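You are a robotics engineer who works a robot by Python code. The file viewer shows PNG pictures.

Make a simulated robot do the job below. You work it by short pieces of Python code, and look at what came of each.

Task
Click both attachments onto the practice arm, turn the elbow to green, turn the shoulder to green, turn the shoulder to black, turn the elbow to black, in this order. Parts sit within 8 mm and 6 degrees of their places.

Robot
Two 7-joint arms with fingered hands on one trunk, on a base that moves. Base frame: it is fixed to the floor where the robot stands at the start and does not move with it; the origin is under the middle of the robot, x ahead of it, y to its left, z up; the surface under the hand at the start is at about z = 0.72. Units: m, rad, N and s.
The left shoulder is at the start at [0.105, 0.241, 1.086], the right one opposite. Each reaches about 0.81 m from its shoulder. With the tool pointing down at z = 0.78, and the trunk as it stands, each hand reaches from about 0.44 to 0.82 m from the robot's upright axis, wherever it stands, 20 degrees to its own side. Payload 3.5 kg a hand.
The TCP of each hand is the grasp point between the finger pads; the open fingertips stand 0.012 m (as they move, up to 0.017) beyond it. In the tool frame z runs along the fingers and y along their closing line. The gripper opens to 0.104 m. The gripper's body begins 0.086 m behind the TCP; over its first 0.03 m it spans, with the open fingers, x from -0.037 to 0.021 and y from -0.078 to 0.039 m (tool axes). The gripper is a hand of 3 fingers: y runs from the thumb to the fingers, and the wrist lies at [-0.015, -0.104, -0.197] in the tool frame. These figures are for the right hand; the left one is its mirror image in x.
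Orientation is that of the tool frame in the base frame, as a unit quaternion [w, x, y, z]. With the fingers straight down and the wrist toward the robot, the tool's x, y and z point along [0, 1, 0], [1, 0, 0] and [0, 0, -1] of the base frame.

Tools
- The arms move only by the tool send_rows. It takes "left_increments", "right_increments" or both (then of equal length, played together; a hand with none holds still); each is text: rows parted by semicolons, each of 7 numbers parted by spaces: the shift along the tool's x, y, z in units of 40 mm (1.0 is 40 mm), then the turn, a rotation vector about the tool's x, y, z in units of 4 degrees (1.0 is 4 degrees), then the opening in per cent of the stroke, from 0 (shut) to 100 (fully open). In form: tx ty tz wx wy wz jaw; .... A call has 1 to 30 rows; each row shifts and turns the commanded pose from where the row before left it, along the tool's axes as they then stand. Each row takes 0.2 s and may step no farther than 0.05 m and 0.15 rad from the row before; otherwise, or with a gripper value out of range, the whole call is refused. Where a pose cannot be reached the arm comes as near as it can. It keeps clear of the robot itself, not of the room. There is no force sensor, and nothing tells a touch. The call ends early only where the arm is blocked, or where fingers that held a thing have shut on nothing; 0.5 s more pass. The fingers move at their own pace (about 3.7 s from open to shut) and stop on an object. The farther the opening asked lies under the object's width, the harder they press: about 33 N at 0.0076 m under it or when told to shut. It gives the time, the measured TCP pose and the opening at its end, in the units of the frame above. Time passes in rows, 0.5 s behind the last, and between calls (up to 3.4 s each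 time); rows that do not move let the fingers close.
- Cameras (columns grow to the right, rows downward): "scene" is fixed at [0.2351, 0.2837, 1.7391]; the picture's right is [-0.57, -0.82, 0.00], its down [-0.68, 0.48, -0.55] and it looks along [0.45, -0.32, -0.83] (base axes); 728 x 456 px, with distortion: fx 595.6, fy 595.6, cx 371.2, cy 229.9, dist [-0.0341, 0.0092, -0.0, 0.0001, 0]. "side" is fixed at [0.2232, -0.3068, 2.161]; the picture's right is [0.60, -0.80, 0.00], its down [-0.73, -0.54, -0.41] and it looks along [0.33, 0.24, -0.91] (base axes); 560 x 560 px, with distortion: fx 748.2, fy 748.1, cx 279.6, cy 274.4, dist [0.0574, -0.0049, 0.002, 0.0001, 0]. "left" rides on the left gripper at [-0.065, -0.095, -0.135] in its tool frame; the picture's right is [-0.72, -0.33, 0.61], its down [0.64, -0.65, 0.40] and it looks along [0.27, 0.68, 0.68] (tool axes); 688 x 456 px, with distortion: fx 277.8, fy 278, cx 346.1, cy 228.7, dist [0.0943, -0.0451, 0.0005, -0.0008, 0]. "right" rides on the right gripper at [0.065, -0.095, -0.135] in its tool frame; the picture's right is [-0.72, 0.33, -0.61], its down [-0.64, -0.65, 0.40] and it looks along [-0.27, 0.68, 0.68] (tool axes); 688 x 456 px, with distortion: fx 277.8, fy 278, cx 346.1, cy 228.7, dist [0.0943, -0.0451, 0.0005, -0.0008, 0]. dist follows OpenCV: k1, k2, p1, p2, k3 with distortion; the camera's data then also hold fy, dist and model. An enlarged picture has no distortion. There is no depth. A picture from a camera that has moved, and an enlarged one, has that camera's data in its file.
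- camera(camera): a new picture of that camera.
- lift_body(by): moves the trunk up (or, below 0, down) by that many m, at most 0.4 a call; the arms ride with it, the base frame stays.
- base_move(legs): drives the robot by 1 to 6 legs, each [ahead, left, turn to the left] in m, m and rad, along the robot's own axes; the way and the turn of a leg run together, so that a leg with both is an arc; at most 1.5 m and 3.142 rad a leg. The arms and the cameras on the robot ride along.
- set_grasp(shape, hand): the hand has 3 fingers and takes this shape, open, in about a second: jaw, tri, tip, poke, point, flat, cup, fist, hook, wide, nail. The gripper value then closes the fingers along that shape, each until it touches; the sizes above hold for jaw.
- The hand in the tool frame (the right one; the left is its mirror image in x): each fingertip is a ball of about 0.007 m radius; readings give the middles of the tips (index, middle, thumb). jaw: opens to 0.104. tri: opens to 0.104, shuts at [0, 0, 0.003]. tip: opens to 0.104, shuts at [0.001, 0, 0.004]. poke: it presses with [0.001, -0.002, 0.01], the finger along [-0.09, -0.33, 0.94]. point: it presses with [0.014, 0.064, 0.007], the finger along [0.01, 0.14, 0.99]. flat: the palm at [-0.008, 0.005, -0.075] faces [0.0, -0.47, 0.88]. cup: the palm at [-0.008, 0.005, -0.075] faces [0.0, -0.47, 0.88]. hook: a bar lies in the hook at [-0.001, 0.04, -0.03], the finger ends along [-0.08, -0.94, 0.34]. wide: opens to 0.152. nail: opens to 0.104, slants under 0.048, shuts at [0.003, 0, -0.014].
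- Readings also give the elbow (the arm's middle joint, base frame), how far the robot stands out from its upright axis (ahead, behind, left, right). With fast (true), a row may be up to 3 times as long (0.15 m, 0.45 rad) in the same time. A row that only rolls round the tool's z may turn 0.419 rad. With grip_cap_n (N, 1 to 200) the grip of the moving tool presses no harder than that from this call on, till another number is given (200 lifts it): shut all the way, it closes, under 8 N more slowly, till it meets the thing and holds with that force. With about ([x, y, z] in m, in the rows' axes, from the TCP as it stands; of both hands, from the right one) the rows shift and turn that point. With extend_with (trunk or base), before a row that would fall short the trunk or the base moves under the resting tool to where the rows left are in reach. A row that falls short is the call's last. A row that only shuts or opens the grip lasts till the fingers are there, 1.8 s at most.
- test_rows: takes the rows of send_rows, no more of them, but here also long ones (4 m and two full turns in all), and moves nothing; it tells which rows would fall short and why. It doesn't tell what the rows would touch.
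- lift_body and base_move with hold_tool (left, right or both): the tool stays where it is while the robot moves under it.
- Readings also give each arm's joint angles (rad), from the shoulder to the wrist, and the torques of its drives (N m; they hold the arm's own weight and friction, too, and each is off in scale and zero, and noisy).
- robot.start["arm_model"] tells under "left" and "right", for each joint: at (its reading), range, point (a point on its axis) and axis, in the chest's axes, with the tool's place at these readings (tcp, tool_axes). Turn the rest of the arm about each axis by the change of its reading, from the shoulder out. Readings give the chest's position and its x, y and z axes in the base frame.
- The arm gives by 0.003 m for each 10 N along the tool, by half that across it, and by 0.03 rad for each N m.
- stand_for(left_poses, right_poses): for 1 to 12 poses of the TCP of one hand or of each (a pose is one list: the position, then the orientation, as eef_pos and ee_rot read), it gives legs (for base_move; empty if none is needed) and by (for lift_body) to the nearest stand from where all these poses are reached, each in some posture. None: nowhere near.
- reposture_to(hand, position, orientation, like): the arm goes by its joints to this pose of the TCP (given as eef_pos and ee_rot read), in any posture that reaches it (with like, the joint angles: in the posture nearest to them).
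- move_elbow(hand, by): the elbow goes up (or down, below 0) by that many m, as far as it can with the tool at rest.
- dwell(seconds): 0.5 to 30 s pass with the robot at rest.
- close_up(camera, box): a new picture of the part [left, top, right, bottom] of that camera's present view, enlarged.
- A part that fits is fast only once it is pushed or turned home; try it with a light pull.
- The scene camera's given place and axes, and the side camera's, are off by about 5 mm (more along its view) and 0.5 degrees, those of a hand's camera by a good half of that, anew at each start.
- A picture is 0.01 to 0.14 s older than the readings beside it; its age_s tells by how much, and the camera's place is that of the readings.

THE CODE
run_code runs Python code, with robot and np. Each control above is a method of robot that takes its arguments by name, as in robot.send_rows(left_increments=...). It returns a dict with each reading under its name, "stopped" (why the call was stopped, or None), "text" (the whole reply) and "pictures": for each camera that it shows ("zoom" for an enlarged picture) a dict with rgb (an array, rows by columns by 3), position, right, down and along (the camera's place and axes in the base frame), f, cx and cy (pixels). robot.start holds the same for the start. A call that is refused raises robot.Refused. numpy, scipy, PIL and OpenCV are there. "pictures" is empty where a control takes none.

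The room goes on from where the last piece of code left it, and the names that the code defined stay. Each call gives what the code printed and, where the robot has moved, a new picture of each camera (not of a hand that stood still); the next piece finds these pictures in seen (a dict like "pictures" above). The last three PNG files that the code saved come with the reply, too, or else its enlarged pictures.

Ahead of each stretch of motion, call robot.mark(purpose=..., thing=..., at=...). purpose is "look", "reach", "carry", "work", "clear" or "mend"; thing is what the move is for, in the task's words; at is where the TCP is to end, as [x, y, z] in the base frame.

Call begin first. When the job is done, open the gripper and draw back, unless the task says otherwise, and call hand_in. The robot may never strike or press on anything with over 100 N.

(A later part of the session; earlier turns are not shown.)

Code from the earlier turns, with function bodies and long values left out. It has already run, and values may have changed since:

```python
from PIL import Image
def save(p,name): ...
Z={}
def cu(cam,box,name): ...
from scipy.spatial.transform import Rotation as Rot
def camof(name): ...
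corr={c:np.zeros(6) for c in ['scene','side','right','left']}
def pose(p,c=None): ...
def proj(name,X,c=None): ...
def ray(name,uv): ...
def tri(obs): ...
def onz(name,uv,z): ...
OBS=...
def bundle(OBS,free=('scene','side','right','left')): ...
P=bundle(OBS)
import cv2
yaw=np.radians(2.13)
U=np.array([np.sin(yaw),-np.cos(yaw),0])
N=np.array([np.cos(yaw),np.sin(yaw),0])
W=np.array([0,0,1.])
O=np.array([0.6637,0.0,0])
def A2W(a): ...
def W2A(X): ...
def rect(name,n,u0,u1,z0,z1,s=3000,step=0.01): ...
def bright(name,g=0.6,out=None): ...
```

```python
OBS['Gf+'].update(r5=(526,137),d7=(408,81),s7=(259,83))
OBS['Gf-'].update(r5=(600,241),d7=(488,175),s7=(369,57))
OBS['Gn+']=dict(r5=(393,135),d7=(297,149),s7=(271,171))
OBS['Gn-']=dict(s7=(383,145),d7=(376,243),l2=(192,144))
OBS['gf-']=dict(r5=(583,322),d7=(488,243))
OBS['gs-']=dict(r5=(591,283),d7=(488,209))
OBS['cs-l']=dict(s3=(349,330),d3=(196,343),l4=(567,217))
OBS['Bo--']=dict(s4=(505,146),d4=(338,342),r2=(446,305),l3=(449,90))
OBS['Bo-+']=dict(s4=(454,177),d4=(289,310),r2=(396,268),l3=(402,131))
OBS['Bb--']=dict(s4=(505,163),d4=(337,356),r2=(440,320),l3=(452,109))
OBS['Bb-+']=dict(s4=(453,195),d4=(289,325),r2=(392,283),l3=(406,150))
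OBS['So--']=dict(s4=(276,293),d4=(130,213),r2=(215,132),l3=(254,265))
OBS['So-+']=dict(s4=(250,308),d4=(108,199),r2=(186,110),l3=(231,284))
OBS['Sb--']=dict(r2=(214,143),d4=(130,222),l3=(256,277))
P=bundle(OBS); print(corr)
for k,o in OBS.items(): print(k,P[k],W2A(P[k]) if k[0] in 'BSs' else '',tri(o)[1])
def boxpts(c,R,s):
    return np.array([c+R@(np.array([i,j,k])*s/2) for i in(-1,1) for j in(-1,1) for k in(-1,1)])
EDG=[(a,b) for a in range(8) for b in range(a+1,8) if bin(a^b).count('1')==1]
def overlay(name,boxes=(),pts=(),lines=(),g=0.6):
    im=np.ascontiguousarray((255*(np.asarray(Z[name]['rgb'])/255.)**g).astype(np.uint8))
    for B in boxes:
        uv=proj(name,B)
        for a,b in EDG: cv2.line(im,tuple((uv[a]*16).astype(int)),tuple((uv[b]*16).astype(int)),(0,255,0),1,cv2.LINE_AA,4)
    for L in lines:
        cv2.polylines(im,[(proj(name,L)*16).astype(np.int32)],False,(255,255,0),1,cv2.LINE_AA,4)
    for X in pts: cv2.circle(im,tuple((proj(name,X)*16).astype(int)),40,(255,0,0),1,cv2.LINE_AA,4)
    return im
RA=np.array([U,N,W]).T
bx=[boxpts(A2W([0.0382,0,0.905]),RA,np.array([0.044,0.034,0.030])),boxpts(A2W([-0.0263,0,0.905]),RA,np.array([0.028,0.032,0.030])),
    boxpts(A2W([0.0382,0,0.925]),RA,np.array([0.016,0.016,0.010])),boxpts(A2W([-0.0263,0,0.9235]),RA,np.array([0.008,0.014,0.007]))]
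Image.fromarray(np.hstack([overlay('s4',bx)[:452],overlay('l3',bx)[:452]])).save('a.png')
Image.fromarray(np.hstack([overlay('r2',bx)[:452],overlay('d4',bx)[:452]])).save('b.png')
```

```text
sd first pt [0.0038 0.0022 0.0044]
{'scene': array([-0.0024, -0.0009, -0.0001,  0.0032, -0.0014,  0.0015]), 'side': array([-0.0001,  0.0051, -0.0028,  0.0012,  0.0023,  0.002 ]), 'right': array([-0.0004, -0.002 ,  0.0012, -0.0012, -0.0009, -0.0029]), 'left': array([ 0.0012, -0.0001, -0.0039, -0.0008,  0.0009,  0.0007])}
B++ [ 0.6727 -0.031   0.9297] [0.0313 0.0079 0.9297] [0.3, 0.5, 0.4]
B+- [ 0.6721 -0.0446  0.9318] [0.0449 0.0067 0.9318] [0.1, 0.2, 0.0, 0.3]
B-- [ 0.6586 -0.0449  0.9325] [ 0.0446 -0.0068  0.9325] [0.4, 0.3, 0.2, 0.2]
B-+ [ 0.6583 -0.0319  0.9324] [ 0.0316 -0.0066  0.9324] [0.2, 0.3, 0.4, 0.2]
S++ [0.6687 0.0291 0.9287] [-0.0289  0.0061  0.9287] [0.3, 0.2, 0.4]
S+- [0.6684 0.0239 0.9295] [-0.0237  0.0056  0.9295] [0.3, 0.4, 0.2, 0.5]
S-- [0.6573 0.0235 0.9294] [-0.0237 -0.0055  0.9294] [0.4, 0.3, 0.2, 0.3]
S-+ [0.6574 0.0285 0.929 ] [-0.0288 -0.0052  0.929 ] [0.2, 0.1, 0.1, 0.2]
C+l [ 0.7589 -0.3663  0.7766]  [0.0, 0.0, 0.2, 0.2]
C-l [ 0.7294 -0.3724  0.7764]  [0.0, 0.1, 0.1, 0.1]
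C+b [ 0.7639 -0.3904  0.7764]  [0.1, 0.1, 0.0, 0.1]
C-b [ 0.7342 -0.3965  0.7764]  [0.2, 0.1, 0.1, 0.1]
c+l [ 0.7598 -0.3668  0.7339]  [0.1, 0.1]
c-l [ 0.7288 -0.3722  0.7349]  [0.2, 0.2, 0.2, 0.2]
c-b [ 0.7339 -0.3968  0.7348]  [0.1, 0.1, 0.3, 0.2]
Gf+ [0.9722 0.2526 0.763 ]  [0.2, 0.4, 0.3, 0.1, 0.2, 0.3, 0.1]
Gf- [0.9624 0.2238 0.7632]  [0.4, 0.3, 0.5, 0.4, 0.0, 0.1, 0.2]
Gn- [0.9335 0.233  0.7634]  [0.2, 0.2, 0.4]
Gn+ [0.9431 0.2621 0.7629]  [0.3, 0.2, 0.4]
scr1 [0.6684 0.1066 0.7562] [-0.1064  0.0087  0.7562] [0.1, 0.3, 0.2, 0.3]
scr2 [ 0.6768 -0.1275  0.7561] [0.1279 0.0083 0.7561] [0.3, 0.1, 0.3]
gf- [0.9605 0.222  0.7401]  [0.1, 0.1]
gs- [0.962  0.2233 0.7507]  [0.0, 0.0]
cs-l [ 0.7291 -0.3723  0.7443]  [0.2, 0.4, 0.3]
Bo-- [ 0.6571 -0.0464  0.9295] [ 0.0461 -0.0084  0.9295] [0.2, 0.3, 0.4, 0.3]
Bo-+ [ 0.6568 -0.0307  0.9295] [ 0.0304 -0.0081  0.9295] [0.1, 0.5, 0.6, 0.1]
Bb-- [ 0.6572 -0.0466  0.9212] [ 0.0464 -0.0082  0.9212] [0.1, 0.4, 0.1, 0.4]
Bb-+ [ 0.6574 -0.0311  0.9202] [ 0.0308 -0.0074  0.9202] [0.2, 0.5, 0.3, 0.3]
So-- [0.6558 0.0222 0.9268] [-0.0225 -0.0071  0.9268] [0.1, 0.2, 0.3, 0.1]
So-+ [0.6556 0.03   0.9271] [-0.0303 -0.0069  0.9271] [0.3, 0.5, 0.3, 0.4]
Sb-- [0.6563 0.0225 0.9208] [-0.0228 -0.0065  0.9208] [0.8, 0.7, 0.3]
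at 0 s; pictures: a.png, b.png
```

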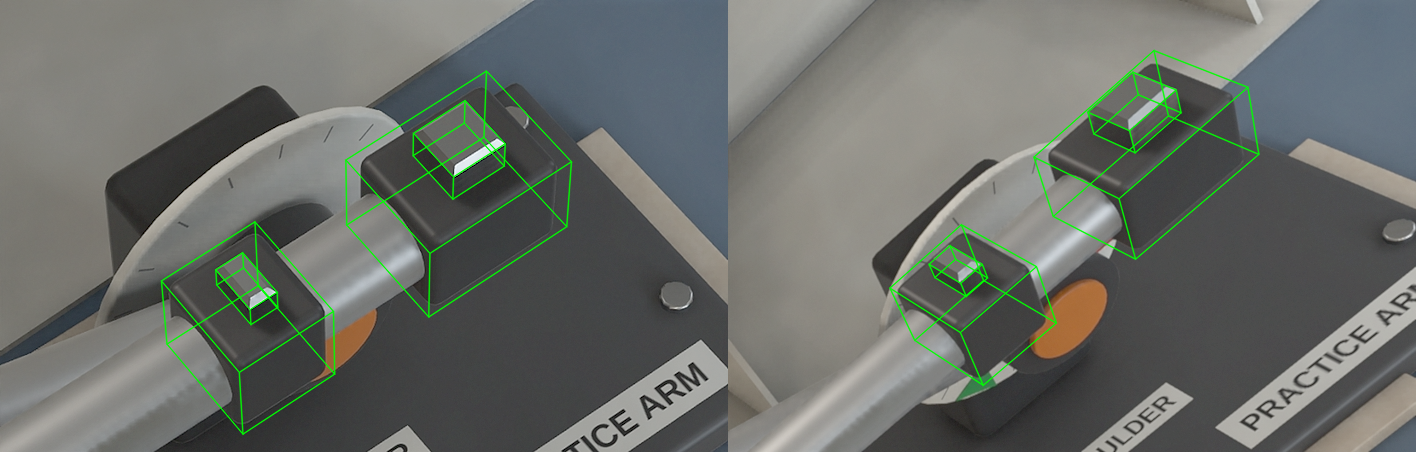

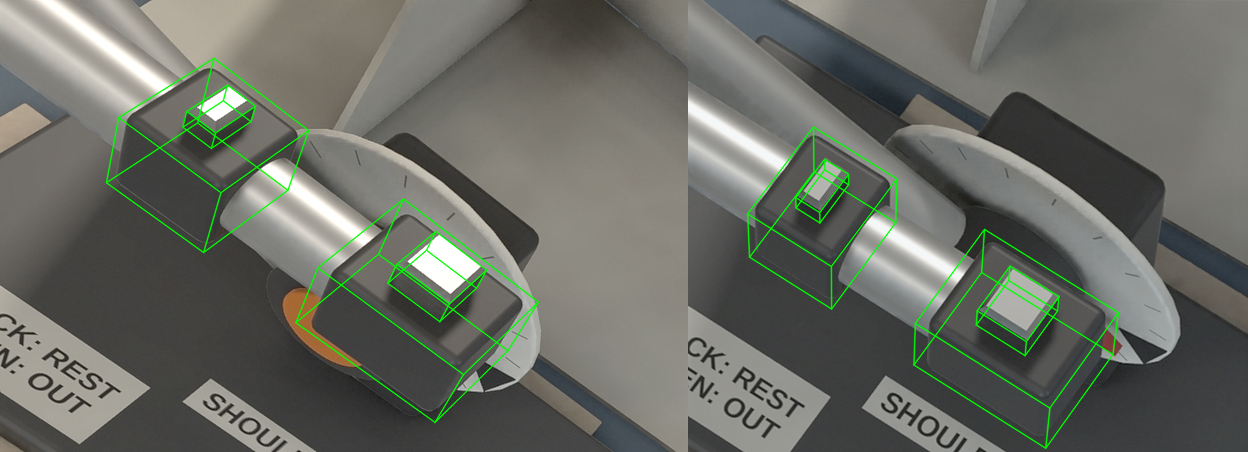

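```python
cu('side',[0,0,560,560],'d0'); cu('scene',[0,0,728,456],'s0'); cu('left',[0,0,688,456],'l0'); cu('right',[0,0,688,456],'r0')
def topview(name,z,x0,x1,y0,y1,s,step):
    xs=np.arange(x1,x0,-1/s); ys=np.arange(y1,y0,-1/s)
    G=np.stack(np.meshgrid(ys,xs),-1); X=np.stack([G[...,1],G[...,0],np.full(G.shape[:2],z)],-1)
    uv=proj(name,X.reshape(-1,3)).reshape(G.shape).astype(np.float32)
    im=cv2.remap(np.asarray(Z[name]['rgb']).astype(np.uint8),uv[...,0],uv[...,1],cv2.INTER_CUBIC)
    im=(255*(im/255.)**0.7).astype(np.uint8)
    for y in np.arange(np.ceil(y0/step)*step,y1,step):
        cv2.putText(im,'%.2f'%y,(int((y1-y)*s)-12,12),0,0.35,(255,255,0),1)
        for x in np.arange(np.ceil(x0/step)*step,x1,step):
            cv2.circle(im,(int((y1-y)*s),int((x1-x)*s)),1,(0,255,255),-1); cv2.putText(im,'%.2f'%x,(2,int((x1-x)*s)+3),0,0.35,(255,255,0),1)
    return im
Image.fromarray(topview('d0',0.725,-0.1,1.2,-0.6,0.7,700,0.1)).save('a.png')
Image.fromarray(topview('s0',0.725,0.2,1.2,-0.8,0.7,700,0.1)).save('b.png')
Image.fromarray(topview('l0',0.725,0.1,1.2,-0.6,0.9,700,0.1)).save('c.png')
def Rdown(yawdeg,lean=0,pitch=0):
    a=np.radians(yawdeg); y=np.array([np.cos(a),np.sin(a),0]); z=np.array([0,0,-1.]); R=np.array([np.cross(y,z),y,z]).T
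    return R@Rot.from_euler('y',lean,degrees=True).as_matrix()@Rot.from_euler('x',pitch,degrees=True).as_matrix()
def quat(R): q=Rot.from_matrix(R).as_quat(); return [float(q[3]),*map(float,q[:3])]
def Rq(q): return Rot.from_quat([q[1],q[2],q[3],q[0]]).as_matrix()
def PQ(p,R): return [*map(float,p),*quat(R)]
print(robot.stand_for(left_poses=[PQ([0.944,0.246,0.75],Rdown(-18))])['text'])
print(robot.stand_for(left_poses=[PQ([0.953,0.243,0.75],Rdown(-108))])['text'])
print(robot.stand_for(left_poses=[PQ([0.944,0.246,0.75],Rdown(-18)),PQ([0.665,-0.048,0.935],Rdown(92))])['text'])
print(robot.stand_for(right_poses=[PQ([0.747,-0.381,0.76],Rdown(12)),PQ([0.663,0.026,0.95],Rdown(182))])['text'])
print(robot.stand_for(right_poses=[PQ([0.747,-0.381,0.76],Rdown(-78)),PQ([0.663,0.026,0.95],Rdown(92))])['text'])
print(robot.test_rows(left_increments='0 12.5 11 0 0 0 60')['text'])
```

```text
legs: [[0.225, 0.0, 0.0], [0.0, 0.0, -0.262]]
by: -0.1
legs: [[0.225, 0.3, 0.0], [0.0, 0.0, -1.047]]
by: -0.1
legs: [[0.225, 0.0, 0.0], [0.0, 0.0, -0.262]]
by: -0.1
legs: [[0.225, 0.15, 0.0]]
by: -0.1
legs: [[0.15, 0.0, 0.0]]
by: -0.1
left hand would fall short: row 1 (row 1: the arm is stretched; short by 0.199 m and 0.0 rad; no clear posture reaches the last pose from here; it does with the base 0.2 m ahead and 0.0 to the left and the trunk moved by -0.15; with extend_with the robot looks for a place from which the rows are in reach)
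left fingertips at the last pose, as now bent (base frame): [[1.001, 0.226, 0.746], [1.002, 0.243, 0.745], [0.884, 0.232, 0.747]]
at 0 s; pictures: scene, side, a.png, b.png, c.png
```

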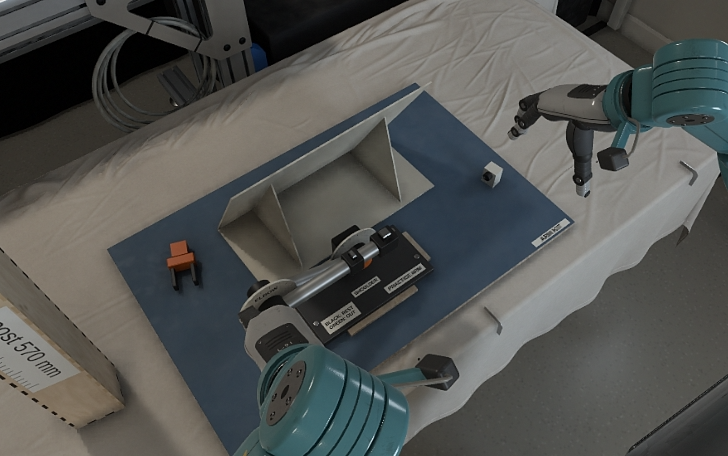

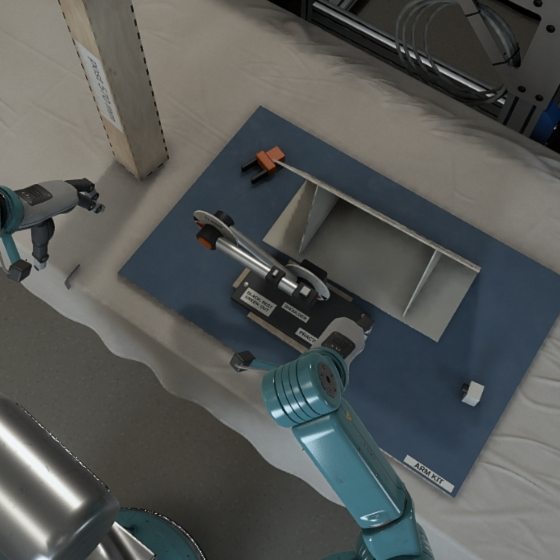

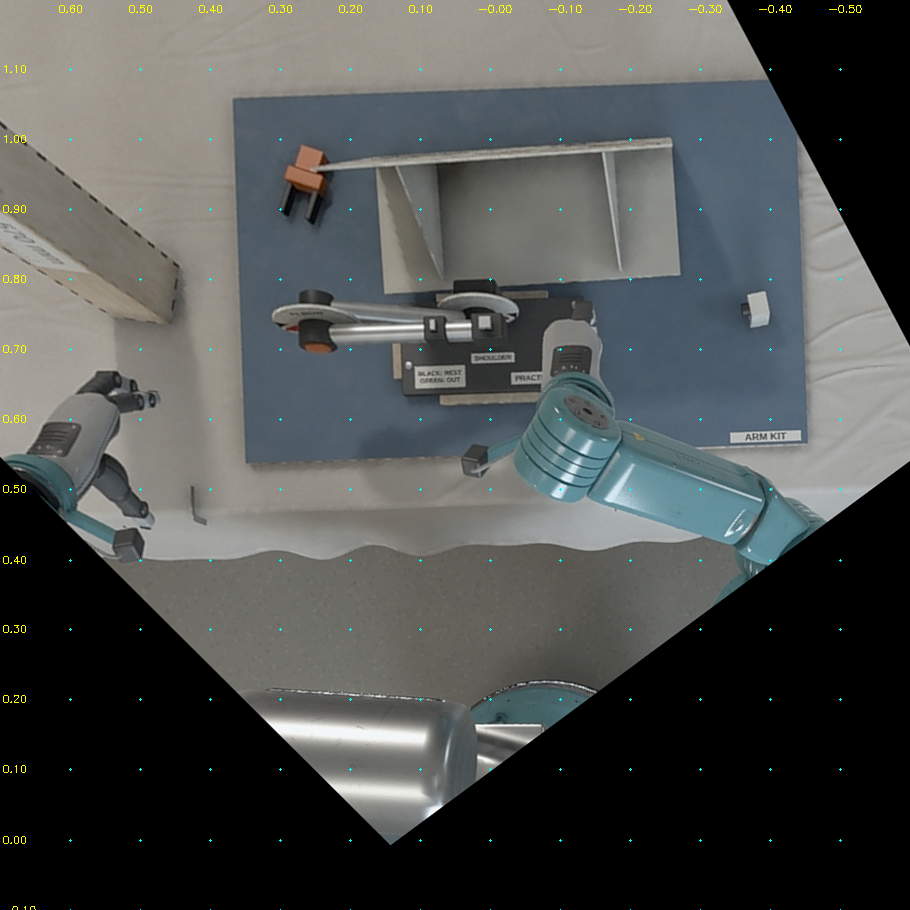

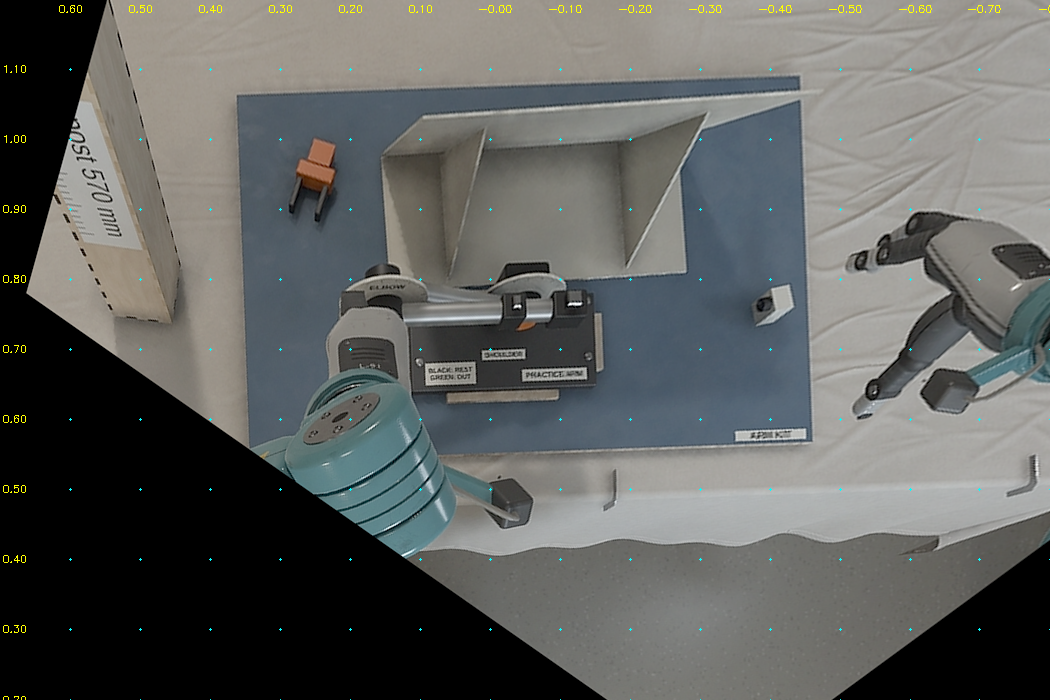

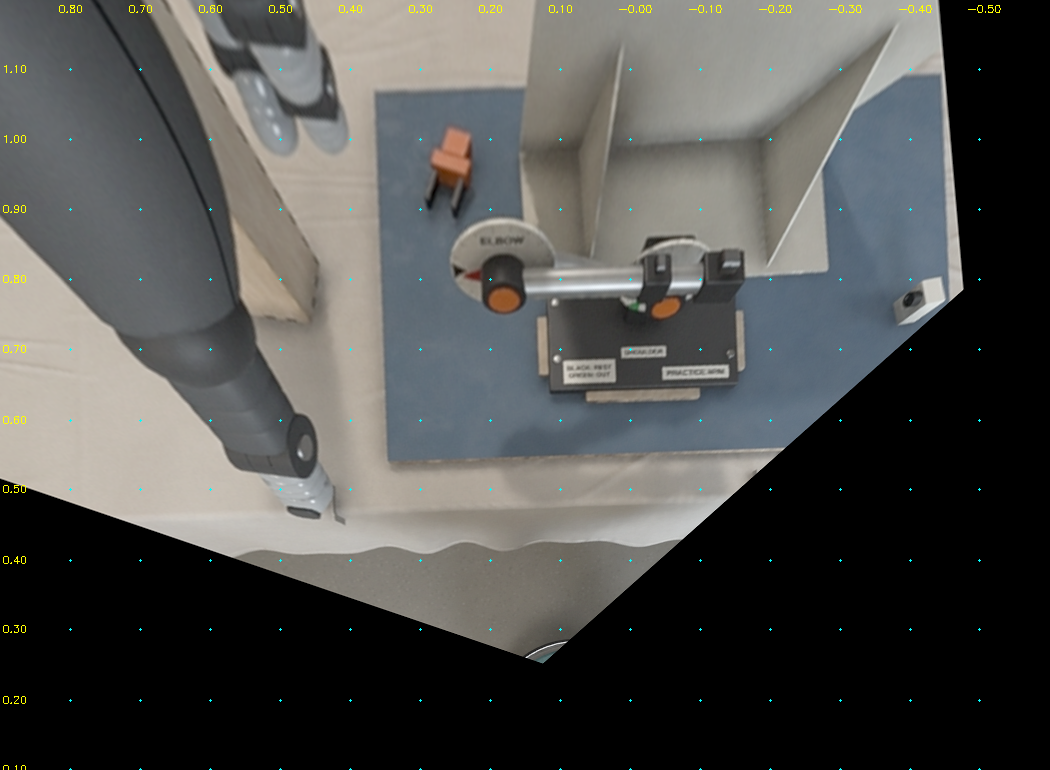

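```python
AM=robot.start['arm_model']
def fk(h,q):
    m=AM[h]; R=np.eye(3); t=np.zeros(3); pts=[]; axs=[]
    for i in range(7):
        p=np.array(m['point'][i]); a=np.array(m['axis'][i]); a/=np.linalg.norm(a)
        pts.append(R@p+t); axs.append(R@a)
        Ri=Rot.from_rotvec(a*(q[i]-m['at'][i])).as_matrix()
        t=t+R@(p-Ri@p); R=R@Ri
    return R@np.array(m['tcp'])+t, R@np.array(m['tool_axes']).T, np.array(pts), np.array(axs)
S0=robot.start
C0=(np.array(S0['chest position']),np.array(S0['chest axes']).T)
def chest(dx,dy,hd,C=C0):
    Rz=Rot.from_euler('z',hd,degrees=True).as_matrix(); return Rz@C[0]+[dx,dy,0],Rz@C[1]
for h in ['left','right']:
    p,R,pts,_=fk(h,S0[h+'_joint angles']); print(C0[1]@p+C0[0],S0[h+'_eef_pos'],C0[1]@pts[3]+C0[0],S0[h+'_elbow'])
def ik(h,p,R,C,q0,it=60):
    pc=C[1].T@(np.array(p)-C[0]); Rc=C[1].T@R; q=np.array(q0,float); lo,hi=np.array(AM[h]['range']).T
    for _ in range(it):
        x,Rx,pts,axs=fk(h,q); e=np.concatenate([pc-x,0.2*Rot.from_matrix(Rc@Rx.T).as_rotvec()])
        if np.linalg.norm(e)<1e-4: break
        J=np.vstack([np.cross(axs,x-pts).T,0.2*axs.T])
        for k in range(3):
            dq=J.T@np.linalg.solve(J@J.T+1e-4*np.eye(6),e)
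            blk=((q<=lo+1e-6)&(dq<0))|((q>=hi-1e-6)&(dq>0))
            if not blk.any(): break
            J[:,blk]=0
        dq*=min(1,0.3/np.abs(dq).max()); q=np.clip(q+dq,lo,hi)
    return q,np.linalg.norm(e),pts@C[1].T+C[0]
rng=np.random.default_rng(0)
def best(h,p,R,C,n=25):
    lo,hi=np.array(AM[h]['range']).T; out=[]
    for i in range(n):
        q0=np.array([rng.uniform(0,2.6),rng.uniform(0,1.4),rng.uniform(-2.4,0.5),rng.uniform(.3,2),rng.uniform(-2.5,2.5),-1.2,rng.uniform(-2.8,2.8)])
        q,e,pts=ik(h,p,R,C,q0,40)
        if e<5e-4 and q[5]<0: out.append((np.minimum(q-lo,hi-q).min(),q,pts[3]))
    out.sort(key=lambda a:-a[0]); return out
for st in [(0.2,0,-6),(0.2,-0.05,-6)]:
    C=chest(*st); print(st)
    for nm,h,p,R in [('Gpick','left',[0.944,0.246,0.75],Rdown(-18)),('Gplace','left',[0.665,-0.048,0.935],Rdown(92)),('Gabove','left',[0.665,-0.048,0.97],Rdown(92)),
        ('Cpick','right',[0.747,-0.381,0.76],Rdown(12,-25)),('Cplace','right',[0.663,0.026,0.95],Rdown(182,-25)),('Cplace40','right',[0.663,0.026,0.95],Rdown(182,-40)),
        ('CpickL','right',[0.747,-0.381,0.76],Rdown(-78)),('CplaceL','right',[0.663,0.026,0.95],Rdown(92))]:
        o=best(h,p,R,C,14)
        print(' ',nm,len(o),(round(o[0][0],2),o[0][1].round(2),o[0][2].round(2)) if o else None)
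```

```text
[0.4428 0.2338 1.1903] [0.4426, 0.232, 1.189] [0.2905 0.4524 1.2015] [0.2898, 0.4499, 1.2011]
[ 0.5185 -0.1819  1.1605] [0.5186, -0.1836, 1.1591] [ 0.3513 -0.3949  1.1703] [0.3497, -0.3956, 1.1709]
(0.2, 0, -6)
  Gpick 12 (np.float64(0.93), array([ 1.27,  0.61, -0.94,  0.96,  1.04, -0.91,  0.01]), array([0.58, 0.36, 0.97]))
  Gplace 5 (np.float64(0.09), array([ 2.39, -0.3 , -2.17,  1.26,  2.27, -1.78,  2.91]), array([0.56, 0.09, 1.23]))
  Gabove 3 (np.float64(0.11), array([ 2.46, -0.29, -2.15,  1.23,  2.3 , -1.83,  2.87]), array([0.55, 0.1 , 1.24]))
  Cpick 12 (np.float64(0.63), array([ 0.63,  0.64, -0.41,  1.89,  0.28, -1.35,  0.05]), array([ 0.38, -0.43,  0.87]))
  Cplace 4 (np.float64(0.33), array([ 1.98, -0.02, -1.69,  1.02,  2.53, -1.68, -2.36]), array([ 0.58, -0.25,  1.13]))
  Cplace40 3 (np.float64(0.33), array([ 1.72,  0.11, -1.32,  1.15,  2.31, -1.67, -2.37]), array([ 0.58, -0.28,  1.07]))
  CpickL 9 (np.float64(0.41), array([ 1.73,  0.7 , -1.88,  1.57,  0.98, -1.6 ,  2.24]), array([ 0.51, -0.45,  1.06]))
  CplaceL 12 (np.float64(0.66), array([ 1.83,  0.26, -1.4 ,  1.62,  1.83, -1.14, -0.37]), array([ 0.57, -0.33,  1.1 ]))
(0.2, -0.05, -6)
  Gpick 12 (np.float64(0.85), array([ 1.12,  0.48, -0.33,  0.88,  0.75, -1.08, -0.32]), array([0.57, 0.29, 0.93]))
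  Gplace 3 (np.float64(0.03), array([ 2.41, -0.12, -2.14,  1.49,  2.2 , -1.74,  2.97]), array([0.58, 0.09, 1.24]))
  Gabove 6 (np.float64(0.11), array([ 2.51, -0.13, -2.16,  1.46,  2.28, -1.76,  2.9 ]), array([0.56, 0.09, 1.27]))
  Cpick 13 (np.float64(0.59), array([ 0.77,  0.68, -0.68,  1.92,  0.26, -1.4 ,  0.28]), array([ 0.4 , -0.49,  0.88]))
  Cplace 10 (np.float64(0.2), array([ 1.96, -0.2 , -1.66,  0.81,  2.51, -1.71, -2.36]), array([ 0.57, -0.24,  1.13]))
  Cplace40 9 (np.float64(0.37), array([ 1.8 , -0.04, -1.46,  1.  ,  2.42, -1.6 , -2.43]), array([ 0.58, -0.29,  1.09]))
  CpickL 11 (np.float64(0.38), array([ 1.77,  0.57, -1.94,  1.58,  1.05, -1.62,  2.36]), array([ 0.53, -0.47,  1.07]))
  CplaceL 12 (np.float64(0.51), array([ 1.88,  0.11, -1.46,  1.51,  1.84, -1.08, -0.35]), array([ 0.58, -0.34,  1.11]))
at 0 s; pictures: none, as the robot has not moved
```

```python
def Rz(d): return Rot.from_euler('z',d,degrees=True).as_matrix()
Gc=np.mean([P[k] for k in['Gf+','Gf-','Gn+','Gn-']],0); d=(P['Gn+']+P['Gn-']-P['Gf+']-P['Gf-']); e=(P['Gf-']+P['Gn-']-P['Gf+']-P['Gn+'])
Gyaw=(np.degrees(np.arctan2(d[1],d[0]))+np.degrees(np.arctan2(e[1],e[0]))%360-90)/2; print(Gc,Gyaw)
Cc=np.mean([P[k] for k in['C+l','C-l','C+b','C-b']],0); d=(P['C+l']+P['C-l']-P['C+b']-P['C-b']); e=(P['C+l']+P['C+b']-P['C-l']-P['C-b'])
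Cyaw=(np.degrees(np.arctan2(d[1],d[0]))+np.degrees(np.arctan2(e[1],e[0]))+90)/2; print(Cc,Cyaw)
# part frames: origin at the middle of the top face, x toward fingers / lens, z up
GB=[([0,0,-0.014],[0.0304,0.0304,0.028]),([0.0252,0,-0.013],[0.020,0.052,0.030]),([0.0552,0.0185,-0.013],[0.040,0.007,0.022]),([0.0552,-0.0185,-0.013],[0.040,0.007,0.022])]
CB=[([0,0,-0.0208],[0.0246,0.0302,0.0416]),([0.0183,0,-0.016],[0.012,0.018,0.018])]
def model(B,c,R): return [boxpts(c+R@np.array(o),R,np.array(s)) for o,s in B]
bx=model(GB,Gc,Rz(Gyaw))
Image.fromarray(np.hstack([overlay(n,bx)[:452] for n in['r5','s7']])).save('a.png')
Image.fromarray(np.hstack([overlay(n,bx)[:452] for n in['d7','l2']])).save('b.png')
bx=model(CB,Cc,Rz(Cyaw))
Image.fromarray(np.hstack([overlay(n,bx)[:452] for n in['s3','d3']])).save('c.png')
```

```text
[0.9528 0.2429 0.7631] 161.85270234305784
[ 0.7466 -0.3814  0.7764] 101.51570928343914
at 0 s; pictures: a.png, b.png, c.png
```

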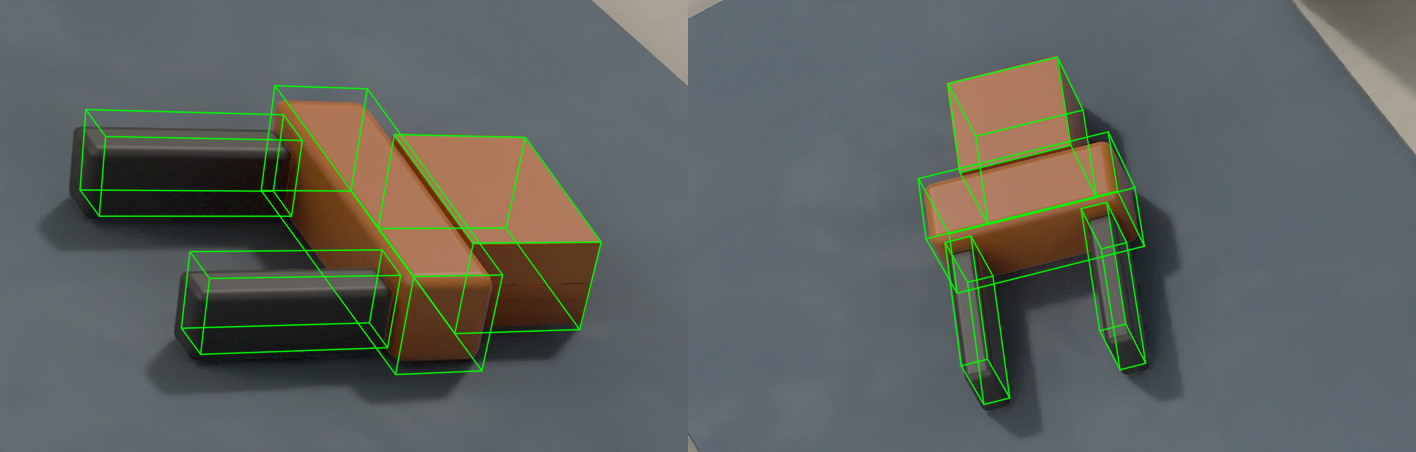

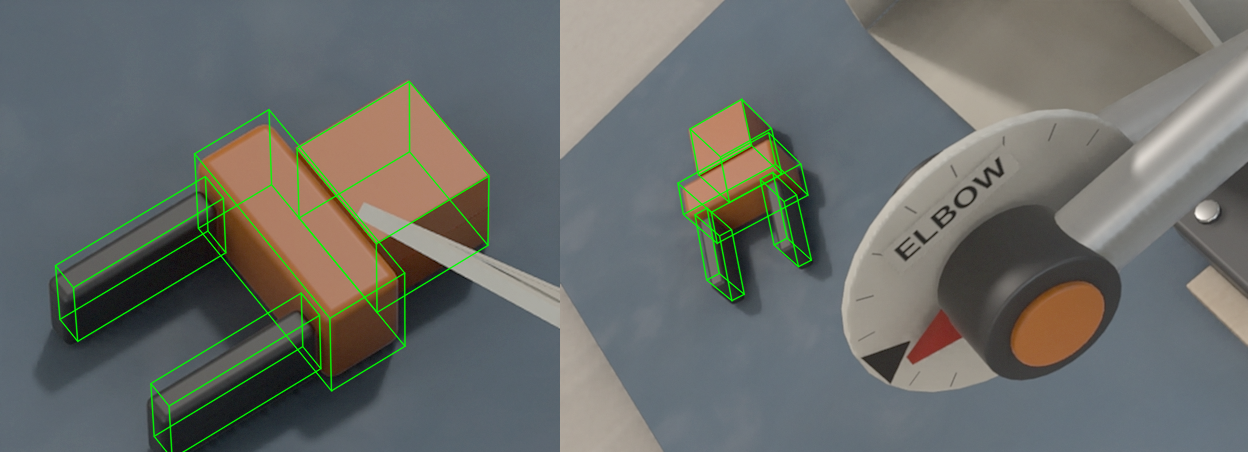

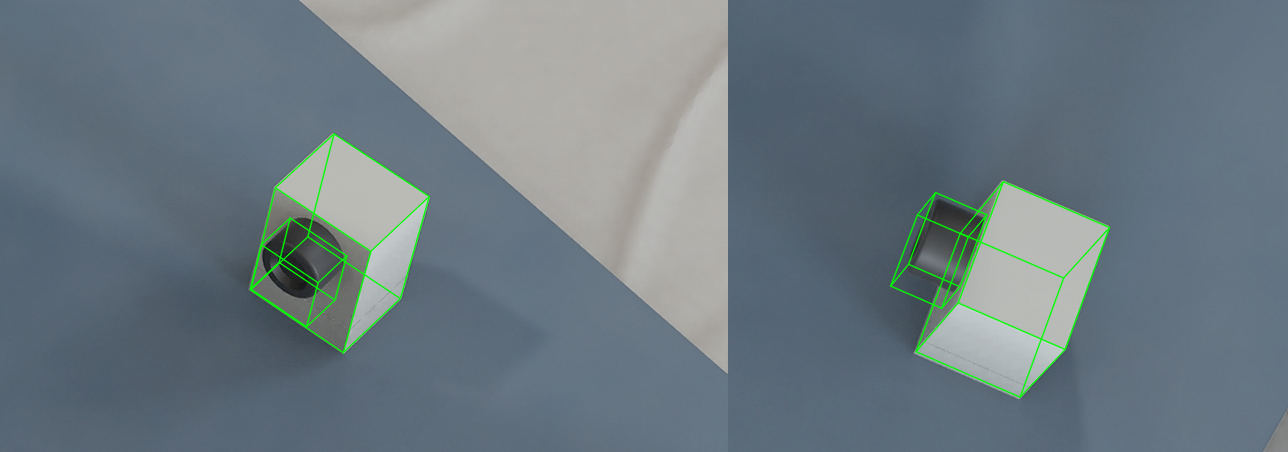

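```python
from scipy.interpolate import CubicSpline,PchipInterpolator
from scipy.spatial.transform import Slerp,RotationSpline
GB=[([0,0,-0.01325],[0.0304,0.0304,0.0265]),([0.0252,0,-0.013],[0.020,0.050,0.026]),([0.0552,0.0185,-0.014],[0.040,0.007,0.018]),([0.0552,-0.0185,-0.014],[0.040,0.007,0.018])]
last=dict(S0)
cmd={}
def meas(h): return np.array(last[h+'_eef_pos']),Rq(last[h+'_ee_rot'])
jaw={'left':100,'right':100}
def sync(hs=('left','right')):
    for h in hs: cmd[h]=meas(h)
sync()
def upd(r):
    last.update({k:v for k,v in r.items() if k not in('pictures',)}); return r
def show(hs=('left','right')):
    print('t',last['time_s'],'stopped',last['stopped'],'chest',last['chest position'])
    for h in hs:
        p,R=meas(h); print(h,p,'err mm',((p-cmd[h][0])*1000).round(1),'deg',np.degrees(Rot.from_matrix(R@cmd[h][1].T).as_rotvec()).round(2),'w',last[h+'_grip_width'],'\n  q',last[h+'_joint angles'],'tq',last[h+'_joint torques'],'elbow',last[h+'_elbow'],'\n  tips',last[h+'_fingertips'])
def ease(n,a=0.25):
    t=np.linspace(0,1,2001); v=np.minimum(1,np.minimum(t,1-t)/a+0.05); s=np.cumsum(v); s=(s-s[0])/(s[-1]-s[0]); return np.interp(np.arange(1,n+1)/n,t,s)
def path(h,wps,n,start=None,j0=None,a=0.25):
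    p0,R0=start or cmd[h]; ps=np.array([p0]+[w[0] for w in wps],float); Rs=Rot.from_matrix([R0]+[w[1] for w in wps]); js=[jaw[h] if j0 is None else j0]+[w[2] for w in wps]
    dl=np.hypot(np.linalg.norm(np.diff(ps,axis=0),axis=1),0.3*(Rs[:-1].inv()*Rs[1:]).magnitude())+1e-6; s=np.r_[0,np.cumsum(dl)]/dl.sum(); s[-1]=1
    e=np.clip(ease(n,a),0,1)
    return list(zip(PchipInterpolator(s,ps)(e),Slerp(s,Rs)(e).as_matrix(),np.interp(e,s,js)))
def rows(h,poses,start=None):
    p,R=start or cmd[h]; out=[]
    for p1,R1,j in poses:
        d=R.T@(p1-p)/0.04; w=np.degrees(Rot.from_matrix(R.T@R1).as_rotvec())/4
        out.append(' '.join('%.5f'%v for v in [*d,*w])+' %.1f'%j); p,R=p1,R1
    return '; '.join(out)
def test(**ps):
    r=robot.test_rows(**{h+'_increments':rows(h,v) for h,v in ps.items()}); print(r['text']); return r
def go(cap=None,**ps):
    kw={h+'_increments':rows(h,v) for h,v in ps.items()}
    if cap: kw['grip_cap_n']=cap
    r=upd(robot.send_rows(**kw))
    for h,v in ps.items(): cmd[h]=(np.array(v[-1][0]),v[-1][1]); jaw[h]=v[-1][2]
    show(list(ps))
    if r['stopped']: print(r['text'])
    return r
robot.mark(purpose='reach',thing='attachments',at=[0.944,0.246,0.75])
r=upd(robot.base_move(legs=[[0.2,0.01,-0.105]])); sync(); print(r['text'])
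```

```text
time_s: 1.9
left_eef_pos: [0.6678, 0.1836, 1.1882]
left_ee_rot: [0.0, 0.743, 0.669, 0.0]
left_grip_width: 0.1037
left_shape: jaw
left_fingertips: [[-0.0063, 0.0578, 0.0029], [0.0111, 0.0589, 0.0041], [-0.0003, -0.059, 0.0023]]
left_joint angles: [2.299, 0.85, -1.021, 1.92, 1.618, -2.011, 1.051]
left_joint torques: [9.24, -2.12, 4.19, -3.03, -0.3, 0.21, -0.07]
left_elbow: [0.5416, 0.4152, 1.199]
right_eef_pos: [0.7, -0.2378, 1.1596]
right_ee_rot: [0.0, 0.743, 0.669, 0.0]
right_grip_width: 0.1037
right_shape: jaw
right_fingertips: [[0.0057, 0.0583, 0.0027], [-0.0103, 0.059, 0.0044], [0.0007, -0.0595, 0.0021]]
right_joint angles: [2.075, 0.618, -0.939, 1.765, 1.318, -2.011, 0.99]
right_joint torques: [8.14, -0.23, 7.42, -2.05, -0.47, -0.03, -0.04]
right_elbow: [0.5097, -0.4294, 1.1703]
trunk travel left (down, up): [-0.184, 0.57]
robot x, y, heading: [0.2015, -0.0009, -0.104]
stands out: [0.595, 0.24, 0.525, 0.472]
chest position: [0.2874, -0.0092, 1.0902]
chest axes: [[0.9657, -0.1021, -0.2388], [0.1052, 0.9945, 0.0], [0.2375, -0.0251, 0.9711]]
at 2 s; pictures: scene, right, left, side
```

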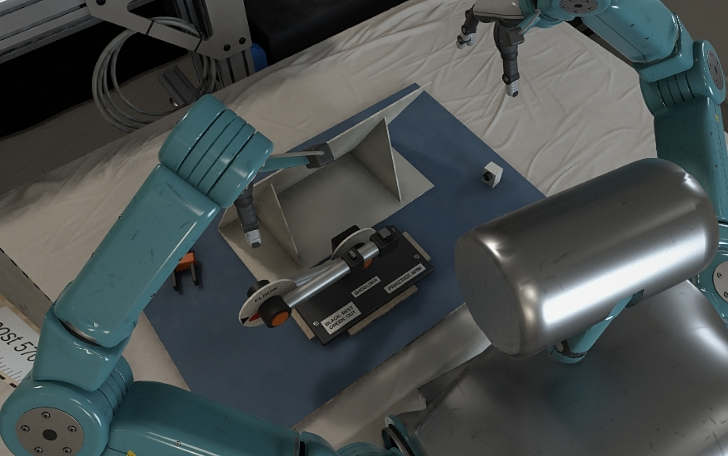

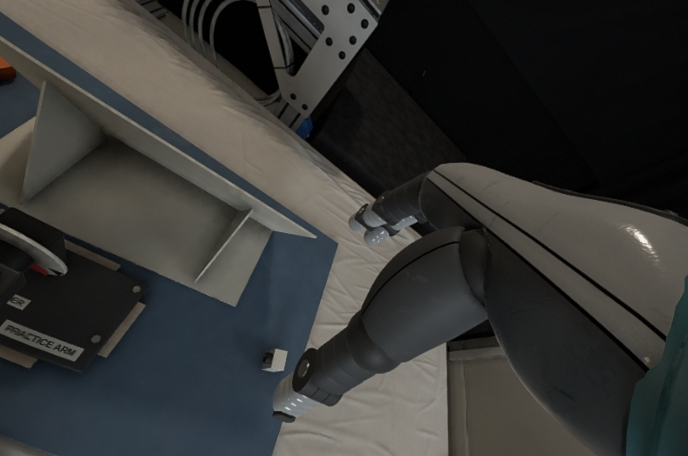

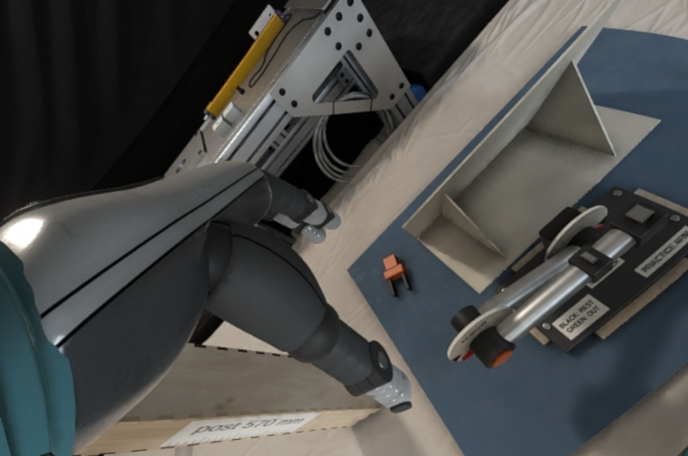

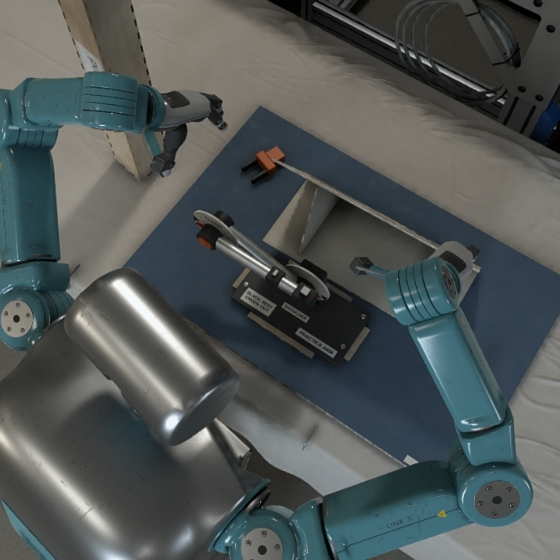

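```python
def cuat(cam,X,half,name):
    # enlarged picture centred on a world point
    p=robot.camera(camera=cam)['pictures'][cam]; R,t=pose(p,corr[cam]); q=(np.array(X)-t)@R; x,y=q[:2]/q[2]; r2=x*x+y*y
    k=p.get('dist',[0,0]); s=1+k[0]*r2+k[1]*r2*r2; u,v=p['f']*x*s+p['cx'],p['f']*y*s+p['cy']; H,Wd=p['rgb'].shape[:2]; hw=half*Wd/H
    u=np.clip(u,hw,Wd-hw); v=np.clip(v,half,H-half)
    return cu(cam,[int(u-hw),int(v-half),int(u+hw),int(v+half)],name)
SB=[boxpts(A2W([0.0382,0,0.925]),RA,np.array([0.016,0.016,0.009])),boxpts(A2W([-0.0263,0,0.9237]),RA,np.array([0.008,0.014,0.0065]))]
cuat('left',Gc,30,'l7'); cuat('right',Cc,30,'r7'); cuat('left',A2W([0.006,0,0.925]),42,'l8')
Image.fromarray(overlay('l7',pts=[P[k] for k in P if k[0]=='G'])).save('a.png')
Image.fromarray(overlay('r7',pts=[P[k] for k in P if k[0] in 'Cc'])).save('b.png')
Image.fromarray(overlay('l8',pts=[P[k] for k in P if k[0] in 'BS' and len(k)==3])).save('c.png')
RG=Rdown(Gyaw-180); RC=Rdown(Cyaw-90,-25)
pG=Gc+Rz(Gyaw)@np.array([0.010,0,-0.013])-RG@np.array([0.002,0,0.006])
pC=Cc+np.array([0,0,-0.021])-RC@np.array([-0.002,0,0.006])
pl=path('left',[([0.87,0.27,1.03],Rdown(-14),80),(pG+[0,0.003,0.11],RG,68),(pG+[0,0,0.05],RG,68)],20)
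pr=path('right',[([0.735,-0.345,0.93],Rdown(8,-20),60),(pC+[0,0,0.06],RC,48)],20)
test(left=pl,right=pr)
test(left=[pl[9],pl[-1],(pG,RG,68)])
pS=A2W([-0.0263,0,0.9205])
test(right=[pr[9],(pC,RC,48)]+path('right',[([0.74,-0.35,0.87],Rdown(30,-25),0),([0.68,-0.18,1.0],Rdown(110,-25),0),(pS+[0,0,0.06],Rdown(182,-25),0),(pS+[0,0,0.02],Rdown(182,-25),0)],26,start=(pC,RC)))
```

```text
every row is in reach
left fingertips at the last pose, as now bent (base frame): [[0.995, 0.22, 0.804], [1.001, 0.235, 0.803], [0.886, 0.262, 0.805]]
right fingertips at the last pose, as now bent (base frame): [[0.8, -0.361, 0.815], [0.804, -0.376, 0.821], [0.687, -0.389, 0.818]]
every row is in reach
left fingertips at the last pose, as now bent (base frame): [[0.995, 0.22, 0.754], [1.001, 0.236, 0.753], [0.886, 0.262, 0.755]]
every row is in reach
right fingertips at the last pose, as now bent (base frame): [[0.604, 0.021, 0.935], [0.602, 0.036, 0.941], [0.72, 0.03, 0.939]]
at 2 s; pictures: scene, side, a.png, b.png, c.png
```

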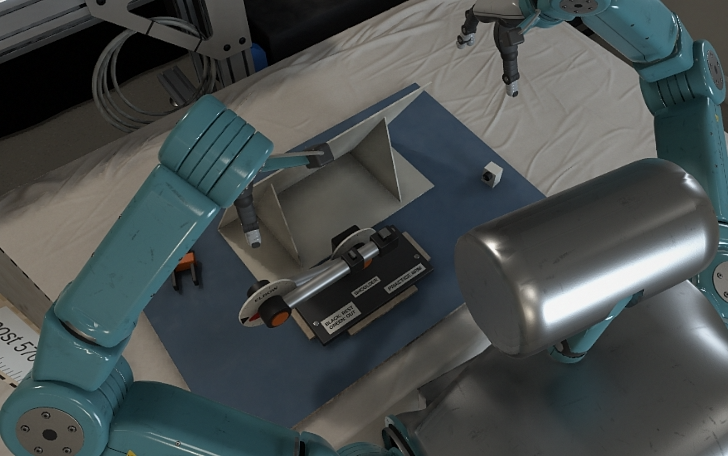

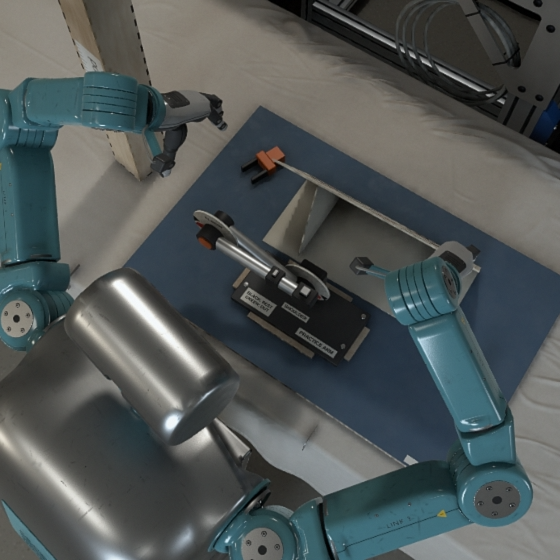

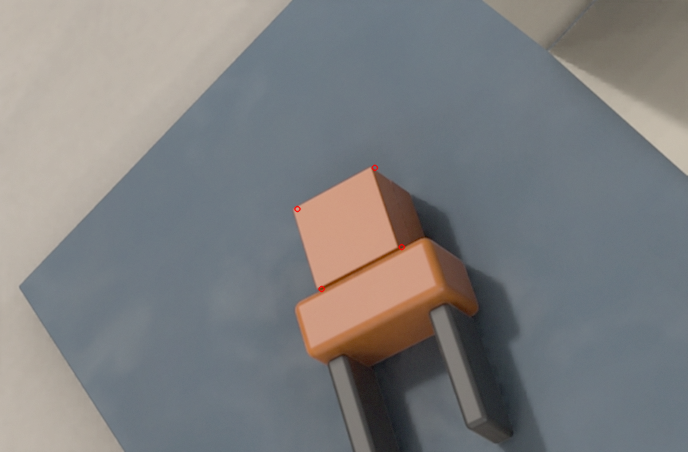

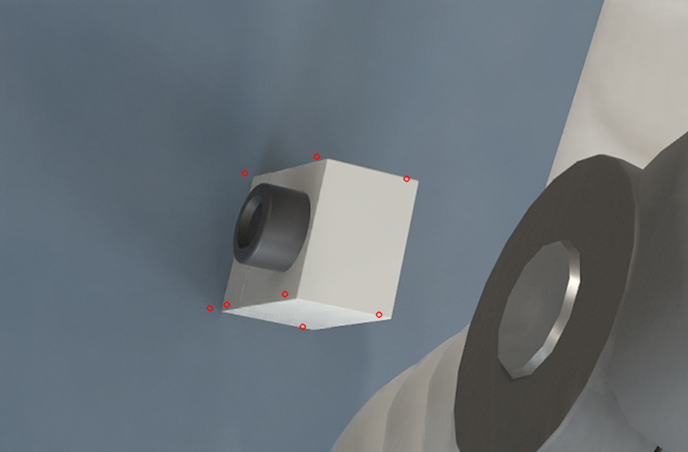

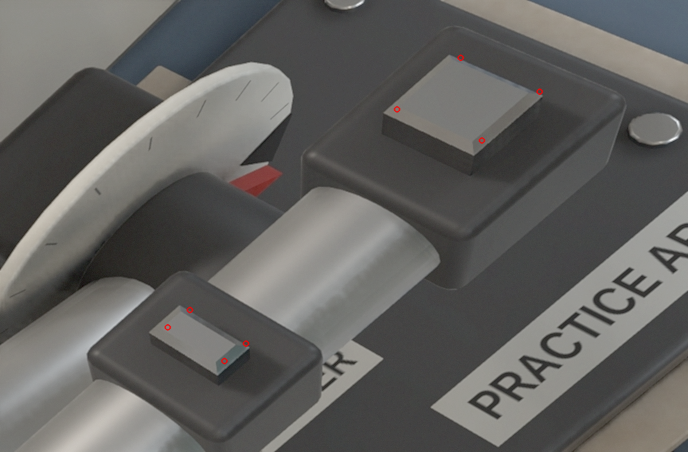

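```python
robot.mark(purpose='reach',thing='both attachments',at=[float(v) for v in pG])
r=go(left=pl,right=pr)
```

```text
t 6.4 stopped None chest [0.2874, -0.0094, 1.0905]
left [0.9423 0.2422 0.8068] err mm [-0.4 -1.9  0.7] deg [-0.07  0.09  0.17] w 0.0695 
  q [1.585, 0.74, -1.443, 1.091, 1.323, -0.836, 0.187] tq [14.76, 1.04, 6.06, -0.15, 0.16, 0.52, -0.09] elbow [0.587, 0.3864, 1.038] 
  tips [[-0.0067, 0.0436, 0.0044], [0.011, 0.0414, 0.0035], [-0.0002, -0.0431, 0.0031]]
right [ 0.7441 -0.3763  0.8199] err mm [-1.6  0.8 -0.1] deg [-0.3   0.16 -0.17] w 0.0509 
  q [1.592, 1.051, -1.578, 1.99, 0.641, -1.194, 0.698] tq [7.14, 1.85, 9.28, 0.27, -0.74, -0.12, 0.08] elbow [0.4266, -0.5147, 1.0467] 
  tips [[0.0057, 0.0337, 0.0043], [-0.0106, 0.0328, 0.0035], [-0.0004, -0.033, 0.0023]]
at 6 s; pictures: scene, right, left, side
```

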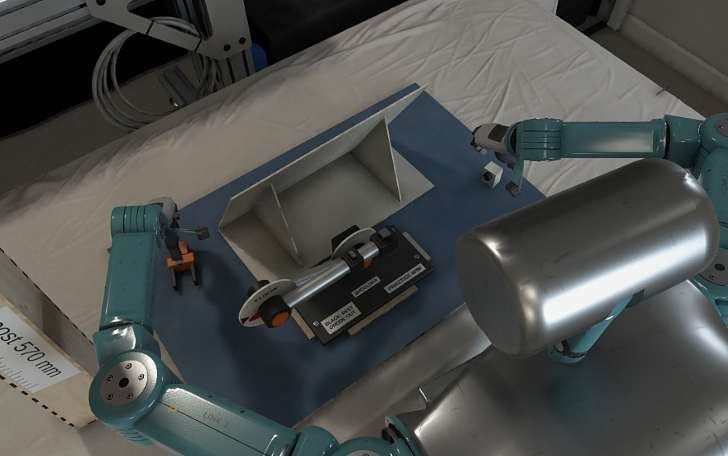

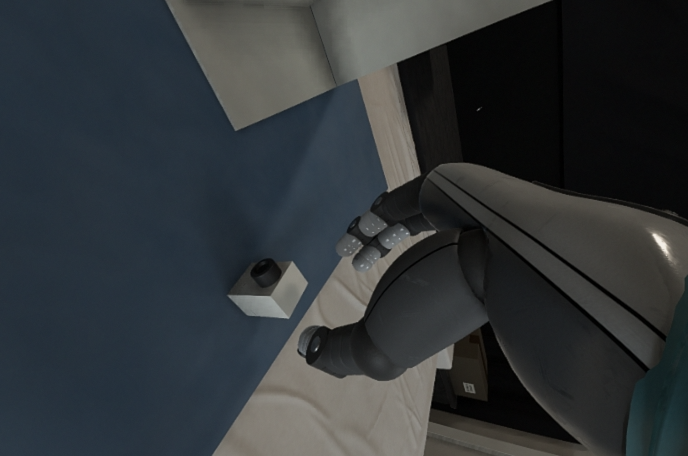

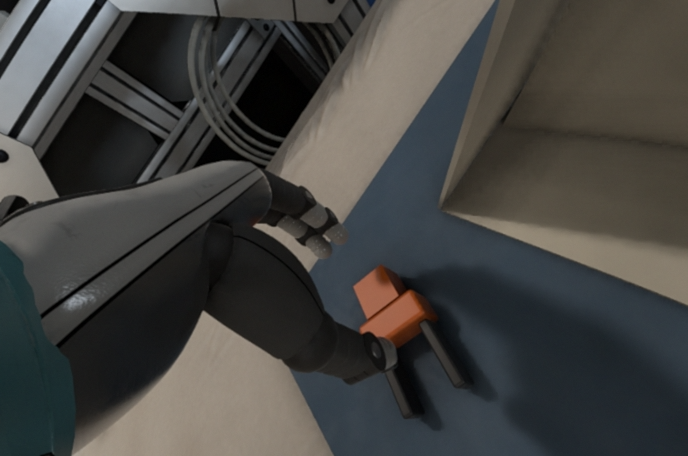

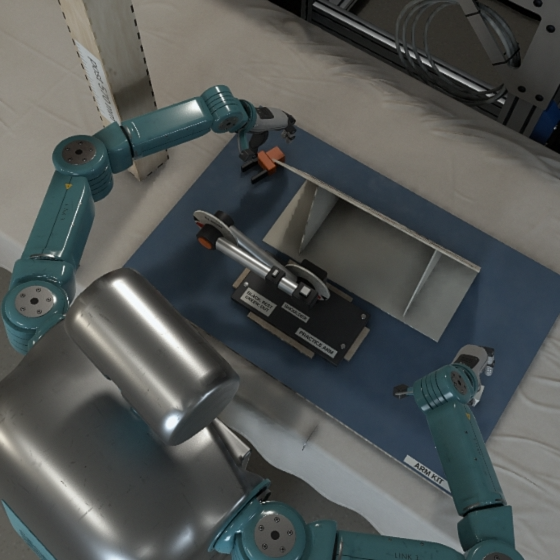

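```python
def tipsW(h): p,R=meas(h); return np.array(last[h+'_fingertips'])@R.T+p
def ball(name,X,r=0.007):
    t,_=ray(name,(0,0)); d=X-t; d/=np.linalg.norm(d); a=np.cross(d,[0.3,0.2,1]); a/=np.linalg.norm(a); b=np.cross(d,a); th=np.linspace(0,2*np.pi,40)[:,None]
    return X+r*(np.cos(th)*a+np.sin(th)*b)
r=robot.camera(camera='left'); print(r.keys()); print(r['text'])
cu('left',[260,200,560,425],'l9'); cu('right',[200,205,440,370],'r9'); cu('side',[225,95,315,195],'d9')
Image.fromarray(overlay('l9',model(GB,Gc,Rz(Gyaw)),lines=[ball('l9',X) for X in tipsW('left')])).save('a.png')
Image.fromarray(overlay('r9',model(CB[:1],Cc,Rz(Cyaw)),lines=[ball('r9',X) for X in tipsW('right')])).save('b.png')
Image.fromarray(overlay('d9',lines=[ball('d9',X) for X in tipsW('left')])).save('c.png')
for h,n in[('left','l9'),('right','r9')]:
    p,R=meas(h); print(R.T@(Z[n]['position']-p),R.T@Z[n]['along'],R.T@Z[n]['right'])
```

```text
dict_keys(['stopped', 'text', 'taken', 'pictures'])
taken
[-0.0652 -0.0943 -0.1331] [0.269  0.6818 0.6803] [-0.7186 -0.3282  0.6131]
[ 0.0628 -0.0944 -0.1335] [-0.2681  0.6847  0.6777] [-0.7193  0.3256 -0.6136]
at 6 s; pictures: a.png, b.png, c.png
```

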